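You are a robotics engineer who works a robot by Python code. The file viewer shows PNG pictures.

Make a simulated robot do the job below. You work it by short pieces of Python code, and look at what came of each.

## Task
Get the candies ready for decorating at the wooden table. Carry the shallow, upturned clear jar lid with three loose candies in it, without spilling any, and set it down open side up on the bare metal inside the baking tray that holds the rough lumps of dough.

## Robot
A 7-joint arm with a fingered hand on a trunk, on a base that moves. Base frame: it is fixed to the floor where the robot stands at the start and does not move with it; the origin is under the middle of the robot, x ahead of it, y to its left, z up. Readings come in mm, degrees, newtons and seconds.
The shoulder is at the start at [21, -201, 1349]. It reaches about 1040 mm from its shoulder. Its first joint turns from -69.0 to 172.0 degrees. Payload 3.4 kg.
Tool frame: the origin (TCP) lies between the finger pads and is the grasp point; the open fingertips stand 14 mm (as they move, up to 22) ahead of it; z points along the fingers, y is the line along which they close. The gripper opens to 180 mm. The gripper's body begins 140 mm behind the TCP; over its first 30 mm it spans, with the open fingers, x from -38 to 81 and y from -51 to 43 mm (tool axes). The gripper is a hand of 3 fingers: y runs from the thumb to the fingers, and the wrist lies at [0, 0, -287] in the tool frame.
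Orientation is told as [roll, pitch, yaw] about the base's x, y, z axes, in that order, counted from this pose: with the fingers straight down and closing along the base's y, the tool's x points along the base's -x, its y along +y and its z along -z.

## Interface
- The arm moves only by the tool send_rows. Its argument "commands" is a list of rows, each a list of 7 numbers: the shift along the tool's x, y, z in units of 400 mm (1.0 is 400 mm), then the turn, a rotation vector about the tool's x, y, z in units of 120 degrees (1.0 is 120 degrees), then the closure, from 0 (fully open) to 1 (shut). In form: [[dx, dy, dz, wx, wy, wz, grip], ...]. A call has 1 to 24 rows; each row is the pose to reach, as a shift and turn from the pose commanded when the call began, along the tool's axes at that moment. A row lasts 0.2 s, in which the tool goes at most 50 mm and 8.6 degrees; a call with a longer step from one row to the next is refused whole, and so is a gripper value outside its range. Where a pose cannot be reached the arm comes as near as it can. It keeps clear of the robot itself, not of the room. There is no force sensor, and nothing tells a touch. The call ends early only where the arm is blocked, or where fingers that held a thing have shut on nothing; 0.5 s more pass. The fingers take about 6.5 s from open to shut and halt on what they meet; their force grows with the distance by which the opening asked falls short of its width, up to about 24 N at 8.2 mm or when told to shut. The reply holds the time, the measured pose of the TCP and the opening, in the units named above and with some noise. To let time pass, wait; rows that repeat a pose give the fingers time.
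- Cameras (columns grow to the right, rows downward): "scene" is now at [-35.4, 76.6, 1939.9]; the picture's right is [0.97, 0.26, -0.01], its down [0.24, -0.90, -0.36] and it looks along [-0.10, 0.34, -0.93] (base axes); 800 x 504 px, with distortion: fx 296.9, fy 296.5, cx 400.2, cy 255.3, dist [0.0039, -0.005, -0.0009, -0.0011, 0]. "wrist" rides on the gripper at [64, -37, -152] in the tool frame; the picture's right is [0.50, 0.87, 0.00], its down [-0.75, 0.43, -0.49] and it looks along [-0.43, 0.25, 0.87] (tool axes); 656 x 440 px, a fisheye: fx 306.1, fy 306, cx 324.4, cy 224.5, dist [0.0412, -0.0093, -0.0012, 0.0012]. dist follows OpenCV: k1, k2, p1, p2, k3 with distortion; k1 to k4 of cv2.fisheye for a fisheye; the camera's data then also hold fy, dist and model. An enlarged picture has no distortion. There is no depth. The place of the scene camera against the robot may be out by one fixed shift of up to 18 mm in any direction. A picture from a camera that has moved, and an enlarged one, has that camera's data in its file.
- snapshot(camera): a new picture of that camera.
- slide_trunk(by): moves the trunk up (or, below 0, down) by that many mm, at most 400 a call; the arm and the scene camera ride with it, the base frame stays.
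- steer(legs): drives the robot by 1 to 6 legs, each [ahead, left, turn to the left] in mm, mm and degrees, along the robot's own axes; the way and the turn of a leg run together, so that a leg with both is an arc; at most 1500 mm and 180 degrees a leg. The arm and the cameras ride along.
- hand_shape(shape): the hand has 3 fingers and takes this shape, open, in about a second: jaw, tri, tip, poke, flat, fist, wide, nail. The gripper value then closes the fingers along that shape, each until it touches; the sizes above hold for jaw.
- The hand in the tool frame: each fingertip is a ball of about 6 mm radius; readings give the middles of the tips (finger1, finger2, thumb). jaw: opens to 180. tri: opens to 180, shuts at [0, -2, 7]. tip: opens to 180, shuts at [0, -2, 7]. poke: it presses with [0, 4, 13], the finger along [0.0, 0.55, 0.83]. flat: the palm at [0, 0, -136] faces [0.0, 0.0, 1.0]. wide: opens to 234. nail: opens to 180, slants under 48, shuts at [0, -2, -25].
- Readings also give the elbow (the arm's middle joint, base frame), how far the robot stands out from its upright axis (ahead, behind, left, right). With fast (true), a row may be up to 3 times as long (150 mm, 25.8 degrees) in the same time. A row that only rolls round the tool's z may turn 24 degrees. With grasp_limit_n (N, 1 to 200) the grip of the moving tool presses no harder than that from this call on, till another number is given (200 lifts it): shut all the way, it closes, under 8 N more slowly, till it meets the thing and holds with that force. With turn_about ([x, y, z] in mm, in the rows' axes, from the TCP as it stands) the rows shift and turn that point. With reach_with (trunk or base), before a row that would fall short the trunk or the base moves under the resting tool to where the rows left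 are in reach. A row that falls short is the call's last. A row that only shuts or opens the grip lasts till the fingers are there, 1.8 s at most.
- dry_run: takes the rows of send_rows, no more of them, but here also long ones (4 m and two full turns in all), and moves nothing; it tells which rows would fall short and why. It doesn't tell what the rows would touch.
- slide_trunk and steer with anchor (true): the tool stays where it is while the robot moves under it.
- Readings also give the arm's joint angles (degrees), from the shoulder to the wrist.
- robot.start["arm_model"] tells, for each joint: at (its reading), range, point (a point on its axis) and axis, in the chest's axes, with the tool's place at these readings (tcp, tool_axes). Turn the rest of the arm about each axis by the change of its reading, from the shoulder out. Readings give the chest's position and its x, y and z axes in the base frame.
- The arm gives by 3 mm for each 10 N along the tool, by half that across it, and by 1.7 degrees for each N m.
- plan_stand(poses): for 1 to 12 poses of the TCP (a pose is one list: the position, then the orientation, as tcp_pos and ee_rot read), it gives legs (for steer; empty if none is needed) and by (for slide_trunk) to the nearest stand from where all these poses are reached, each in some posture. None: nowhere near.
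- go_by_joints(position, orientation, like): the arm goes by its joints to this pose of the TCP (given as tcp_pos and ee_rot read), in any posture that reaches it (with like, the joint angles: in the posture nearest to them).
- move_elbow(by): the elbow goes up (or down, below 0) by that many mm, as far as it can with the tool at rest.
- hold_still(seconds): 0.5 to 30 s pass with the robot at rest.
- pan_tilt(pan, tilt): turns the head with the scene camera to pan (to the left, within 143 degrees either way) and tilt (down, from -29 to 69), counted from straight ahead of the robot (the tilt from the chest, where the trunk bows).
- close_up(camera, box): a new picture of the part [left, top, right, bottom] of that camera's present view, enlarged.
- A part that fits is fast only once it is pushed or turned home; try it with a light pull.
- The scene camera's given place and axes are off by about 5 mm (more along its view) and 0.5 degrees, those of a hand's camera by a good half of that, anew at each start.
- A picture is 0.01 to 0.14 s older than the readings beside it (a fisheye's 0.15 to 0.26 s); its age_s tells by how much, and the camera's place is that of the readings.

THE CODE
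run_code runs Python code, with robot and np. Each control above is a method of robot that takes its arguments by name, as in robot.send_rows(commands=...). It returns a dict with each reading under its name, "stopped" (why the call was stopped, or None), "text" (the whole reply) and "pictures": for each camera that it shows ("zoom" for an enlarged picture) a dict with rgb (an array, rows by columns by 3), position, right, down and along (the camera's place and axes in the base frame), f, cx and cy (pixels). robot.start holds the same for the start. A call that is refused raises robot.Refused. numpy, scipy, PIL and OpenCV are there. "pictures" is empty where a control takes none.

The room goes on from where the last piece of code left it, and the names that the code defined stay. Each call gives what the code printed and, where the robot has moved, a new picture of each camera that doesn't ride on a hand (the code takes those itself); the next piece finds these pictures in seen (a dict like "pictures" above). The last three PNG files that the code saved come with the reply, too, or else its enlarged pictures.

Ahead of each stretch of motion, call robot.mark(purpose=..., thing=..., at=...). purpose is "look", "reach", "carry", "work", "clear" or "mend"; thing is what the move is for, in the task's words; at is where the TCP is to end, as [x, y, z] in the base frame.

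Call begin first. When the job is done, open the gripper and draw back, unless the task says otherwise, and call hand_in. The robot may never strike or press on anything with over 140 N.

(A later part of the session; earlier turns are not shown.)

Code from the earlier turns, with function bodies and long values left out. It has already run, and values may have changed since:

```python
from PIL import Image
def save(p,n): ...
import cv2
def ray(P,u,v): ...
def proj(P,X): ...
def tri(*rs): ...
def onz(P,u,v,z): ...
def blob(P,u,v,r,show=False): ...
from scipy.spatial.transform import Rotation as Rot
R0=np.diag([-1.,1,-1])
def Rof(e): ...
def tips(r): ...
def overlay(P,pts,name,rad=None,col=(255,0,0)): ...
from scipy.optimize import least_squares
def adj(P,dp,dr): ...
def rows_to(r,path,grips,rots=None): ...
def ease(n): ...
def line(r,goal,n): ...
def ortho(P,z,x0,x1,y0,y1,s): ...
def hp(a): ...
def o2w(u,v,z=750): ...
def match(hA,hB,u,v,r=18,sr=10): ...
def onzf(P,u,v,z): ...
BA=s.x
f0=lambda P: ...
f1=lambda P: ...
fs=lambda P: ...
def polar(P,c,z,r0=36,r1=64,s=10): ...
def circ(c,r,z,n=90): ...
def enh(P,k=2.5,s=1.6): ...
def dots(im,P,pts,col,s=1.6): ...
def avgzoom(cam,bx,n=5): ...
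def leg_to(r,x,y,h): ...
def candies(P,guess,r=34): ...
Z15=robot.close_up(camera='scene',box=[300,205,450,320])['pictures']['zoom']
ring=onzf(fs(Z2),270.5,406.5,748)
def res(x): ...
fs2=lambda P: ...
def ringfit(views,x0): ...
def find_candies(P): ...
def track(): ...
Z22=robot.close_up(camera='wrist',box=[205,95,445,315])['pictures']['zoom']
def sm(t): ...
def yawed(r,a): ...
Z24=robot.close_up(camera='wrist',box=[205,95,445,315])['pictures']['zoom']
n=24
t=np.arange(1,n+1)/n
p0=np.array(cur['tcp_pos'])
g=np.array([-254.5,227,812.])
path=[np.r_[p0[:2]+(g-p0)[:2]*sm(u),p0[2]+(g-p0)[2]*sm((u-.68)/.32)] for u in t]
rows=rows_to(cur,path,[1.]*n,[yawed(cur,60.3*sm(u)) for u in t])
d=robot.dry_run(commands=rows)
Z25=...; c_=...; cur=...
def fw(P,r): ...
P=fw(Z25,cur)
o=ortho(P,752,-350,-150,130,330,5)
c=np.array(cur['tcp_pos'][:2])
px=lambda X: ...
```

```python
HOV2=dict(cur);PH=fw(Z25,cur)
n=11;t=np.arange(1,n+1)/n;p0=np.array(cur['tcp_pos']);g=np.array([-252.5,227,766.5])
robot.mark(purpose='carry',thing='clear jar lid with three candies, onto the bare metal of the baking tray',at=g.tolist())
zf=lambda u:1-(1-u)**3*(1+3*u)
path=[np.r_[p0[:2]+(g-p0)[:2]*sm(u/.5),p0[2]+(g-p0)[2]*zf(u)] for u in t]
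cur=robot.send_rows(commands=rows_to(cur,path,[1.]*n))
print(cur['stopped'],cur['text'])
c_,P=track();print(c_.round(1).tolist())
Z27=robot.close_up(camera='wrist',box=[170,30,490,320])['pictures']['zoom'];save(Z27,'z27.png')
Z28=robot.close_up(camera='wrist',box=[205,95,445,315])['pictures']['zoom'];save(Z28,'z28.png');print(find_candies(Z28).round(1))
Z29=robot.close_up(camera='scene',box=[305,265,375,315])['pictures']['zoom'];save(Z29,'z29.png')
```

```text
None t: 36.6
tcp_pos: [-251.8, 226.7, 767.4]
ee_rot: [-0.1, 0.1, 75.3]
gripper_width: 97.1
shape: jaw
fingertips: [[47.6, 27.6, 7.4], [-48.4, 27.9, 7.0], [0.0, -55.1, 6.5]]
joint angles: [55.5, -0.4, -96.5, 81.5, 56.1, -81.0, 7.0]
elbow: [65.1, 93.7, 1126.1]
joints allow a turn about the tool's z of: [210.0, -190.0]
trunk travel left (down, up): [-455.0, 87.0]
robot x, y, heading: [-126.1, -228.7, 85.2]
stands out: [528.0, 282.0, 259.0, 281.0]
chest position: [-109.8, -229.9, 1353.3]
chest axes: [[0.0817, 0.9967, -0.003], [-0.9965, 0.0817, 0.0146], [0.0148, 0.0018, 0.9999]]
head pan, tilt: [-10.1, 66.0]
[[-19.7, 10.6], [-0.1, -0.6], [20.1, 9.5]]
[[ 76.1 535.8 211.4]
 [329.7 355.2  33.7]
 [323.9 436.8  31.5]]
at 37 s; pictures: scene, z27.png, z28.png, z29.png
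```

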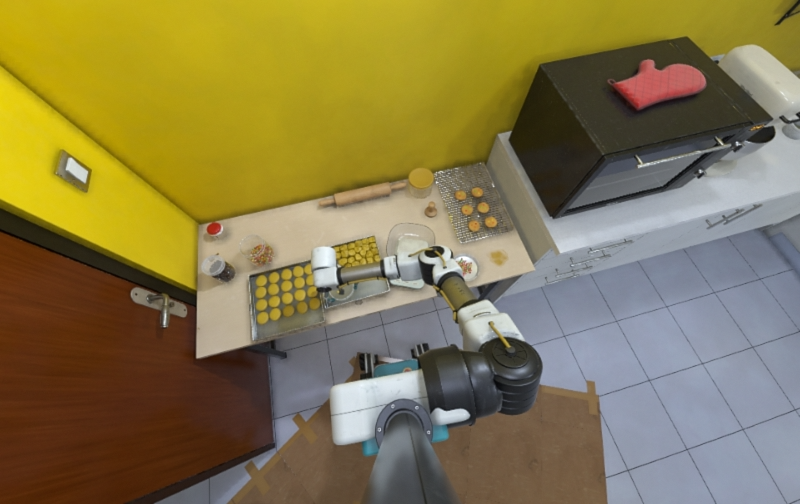

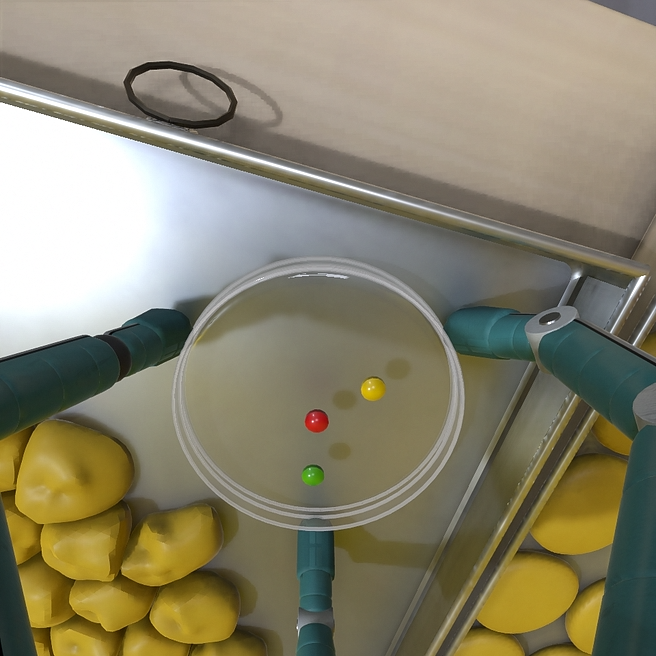

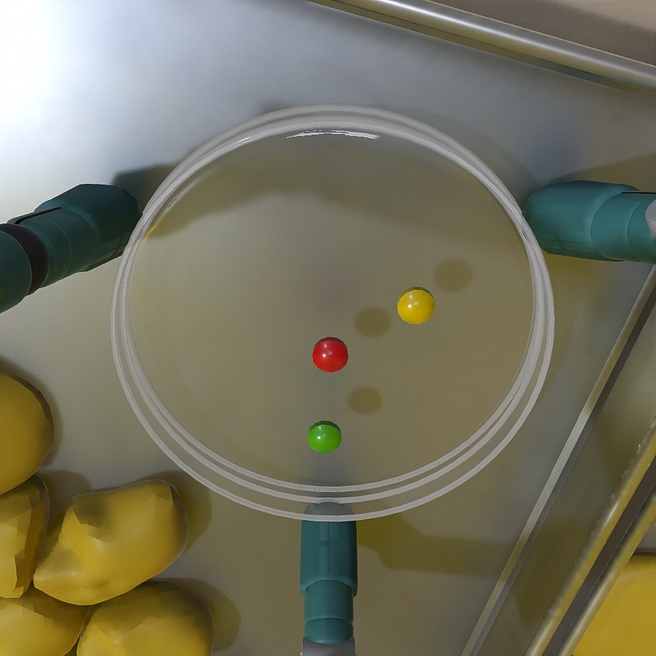

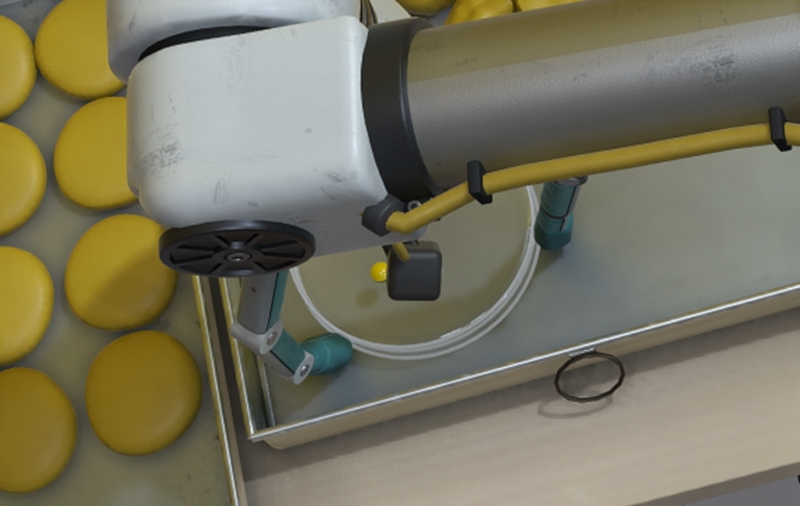

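```python
PL=fw(Z28,cur)
sh1=[proj(PH,[-350+u/5,330-v/5,752])[0] for u,v in [(300,578),(275,465)]]
c1=[onzf(PH,*q,HOV2['tcp_pos'][2]+2.5) for q in [(317.5,419.5),(314.5,474)]]
c2=[onzf(PL,*q,cur['tcp_pos'][2]+2.5) for q in [(329.7,354.7),(324,436.8)]]
sh2=[(372,322),(364.5,400.5)]
def res(x):
    o=[]
    for P,cs,ss in((PH,c1,sh1),(PL,c2,sh2)):
        for c,q in zip(cs,ss): o+=list(onzf(P,*q,x[0])[:2]-c[:2]-x[1:]*(c[2]-x[0]))
    return o
s=least_squares(res,[752,-.6,-.2]);print(s.x,s.fun.round(2),'candy height over floor',c2[0][2]-s.x[0],'(on the table: 17.7)')
```

```text
[752.55003639  -0.59428457  -0.16162724] [-0.04 -0.25 -0.07  0.34  0.23 -0.26  0.14 -0.06] candy height over floor 17.349963605097628 (on the table: 17.7)
at 37 s; pictures: none, as the robot has not moved
```

```python
p0=np.array(cur['tcp_pos']);g=p0+[0,0,150]
robot.mark(purpose='clear',thing='clear jar lid in the baking tray',at=g.tolist())
cur=robot.send_rows(commands=[[0,0,0,0,0,0,.36]])
print(cur['stopped'],cur['tcp_pos'],cur['gripper_width'],cur['fingertips'])
if cur['gripper_width']>110:
    n=14;path=line(cur,g,n)
    cur=robot.send_rows(commands=rows_to(cur,path,[.36 if q[2]-p0[2]<50 else 0. for q in path]))
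    print(cur['stopped'],cur['text'])
W5=robot.snapshot(camera='wrist')['pictures']['wrist']
q=proj(W5,[[-252,227,760]])[0]
Z30=robot.close_up(camera='wrist',box=[int(q[0]-110),max(0,int(q[1]-100)),int(q[0]+110),int(q[1]+100)])['pictures']['zoom'];save(Z30,'z30.png')
Z31=robot.close_up(camera='scene',box=[300,250,400,320])['pictures']['zoom'];save(Z31,'z31.png')
Z32=robot.close_up(camera='scene',box=[185,150,545,370])['pictures']['zoom'];save(Z32,'z32.png')
```

```text
None [-251.7, 226.4, 766.9] 116.6 [[56.5, 31.7, 7.1], [-57.9, 34.8, 6.7], [0.1, -64.3, 7.3]]
None t: 41.0
tcp_pos: [-250.3, 228.5, 916.3]
ee_rot: [-0.1, 0.2, 75.3]
gripper_width: 179.8
shape: jaw
fingertips: [[84.0, 48.4, 8.0], [-84.0, 48.6, 7.2], [0.1, -97.1, 7.0]]
joint angles: [65.8, 2.3, -88.2, 96.9, 66.1, -94.5, 13.5]
elbow: [84.3, 126.6, 1185.0]
joints allow a turn about the tool's z of: [170.0, -190.0]
trunk travel left (down, up): [-455.0, 87.0]
robot x, y, heading: [-126.1, -228.8, 85.2]
stands out: [544.0, 282.0, 259.0, 285.0]
chest position: [-109.9, -231.1, 1352.4]
chest axes: [[0.0817, 0.9967, -0.0034], [-0.9966, 0.0817, 0.0146], [0.0149, 0.0022, 0.9999]]
head pan, tilt: [-10.1, 66.0]
at 41 s; pictures: scene, z30.png, z31.png, z32.png
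```

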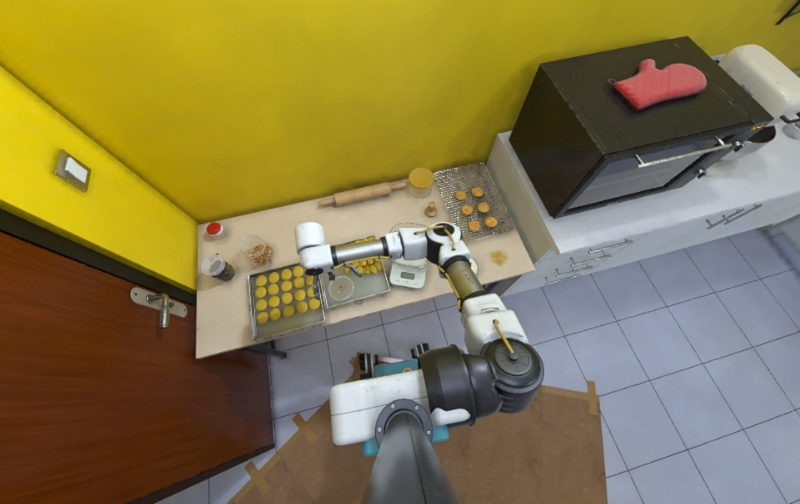

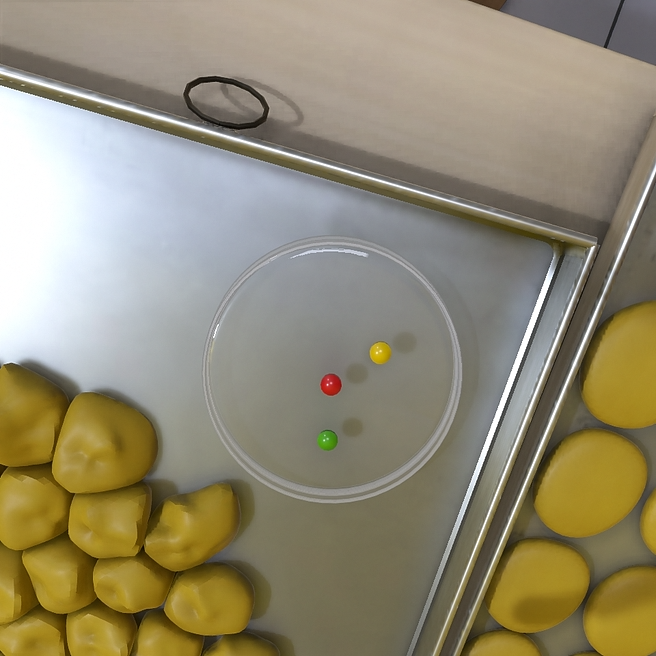

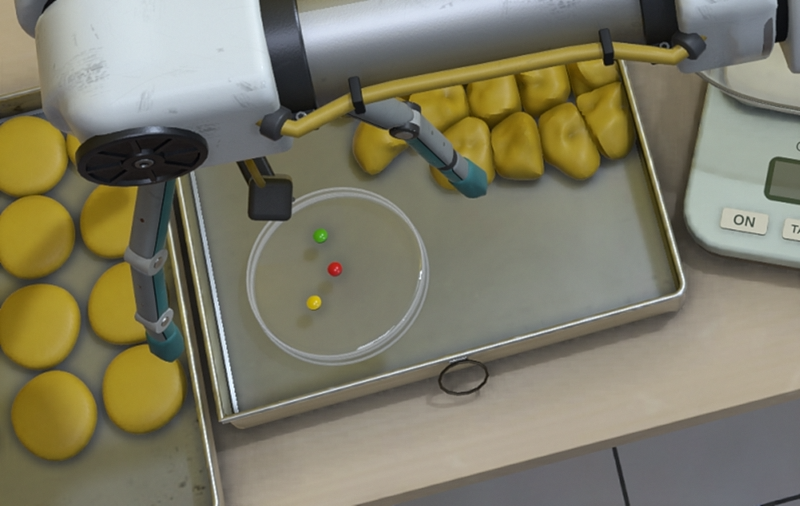

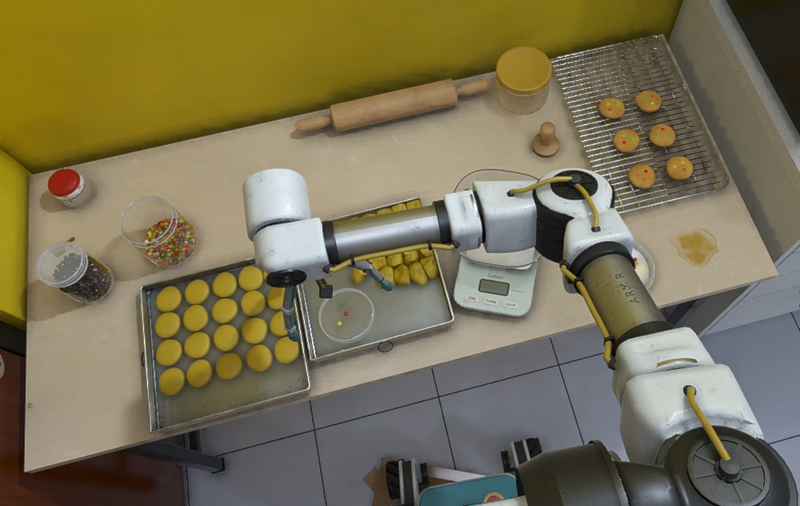

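Request:
hand_in()

```text
Handed in.
```

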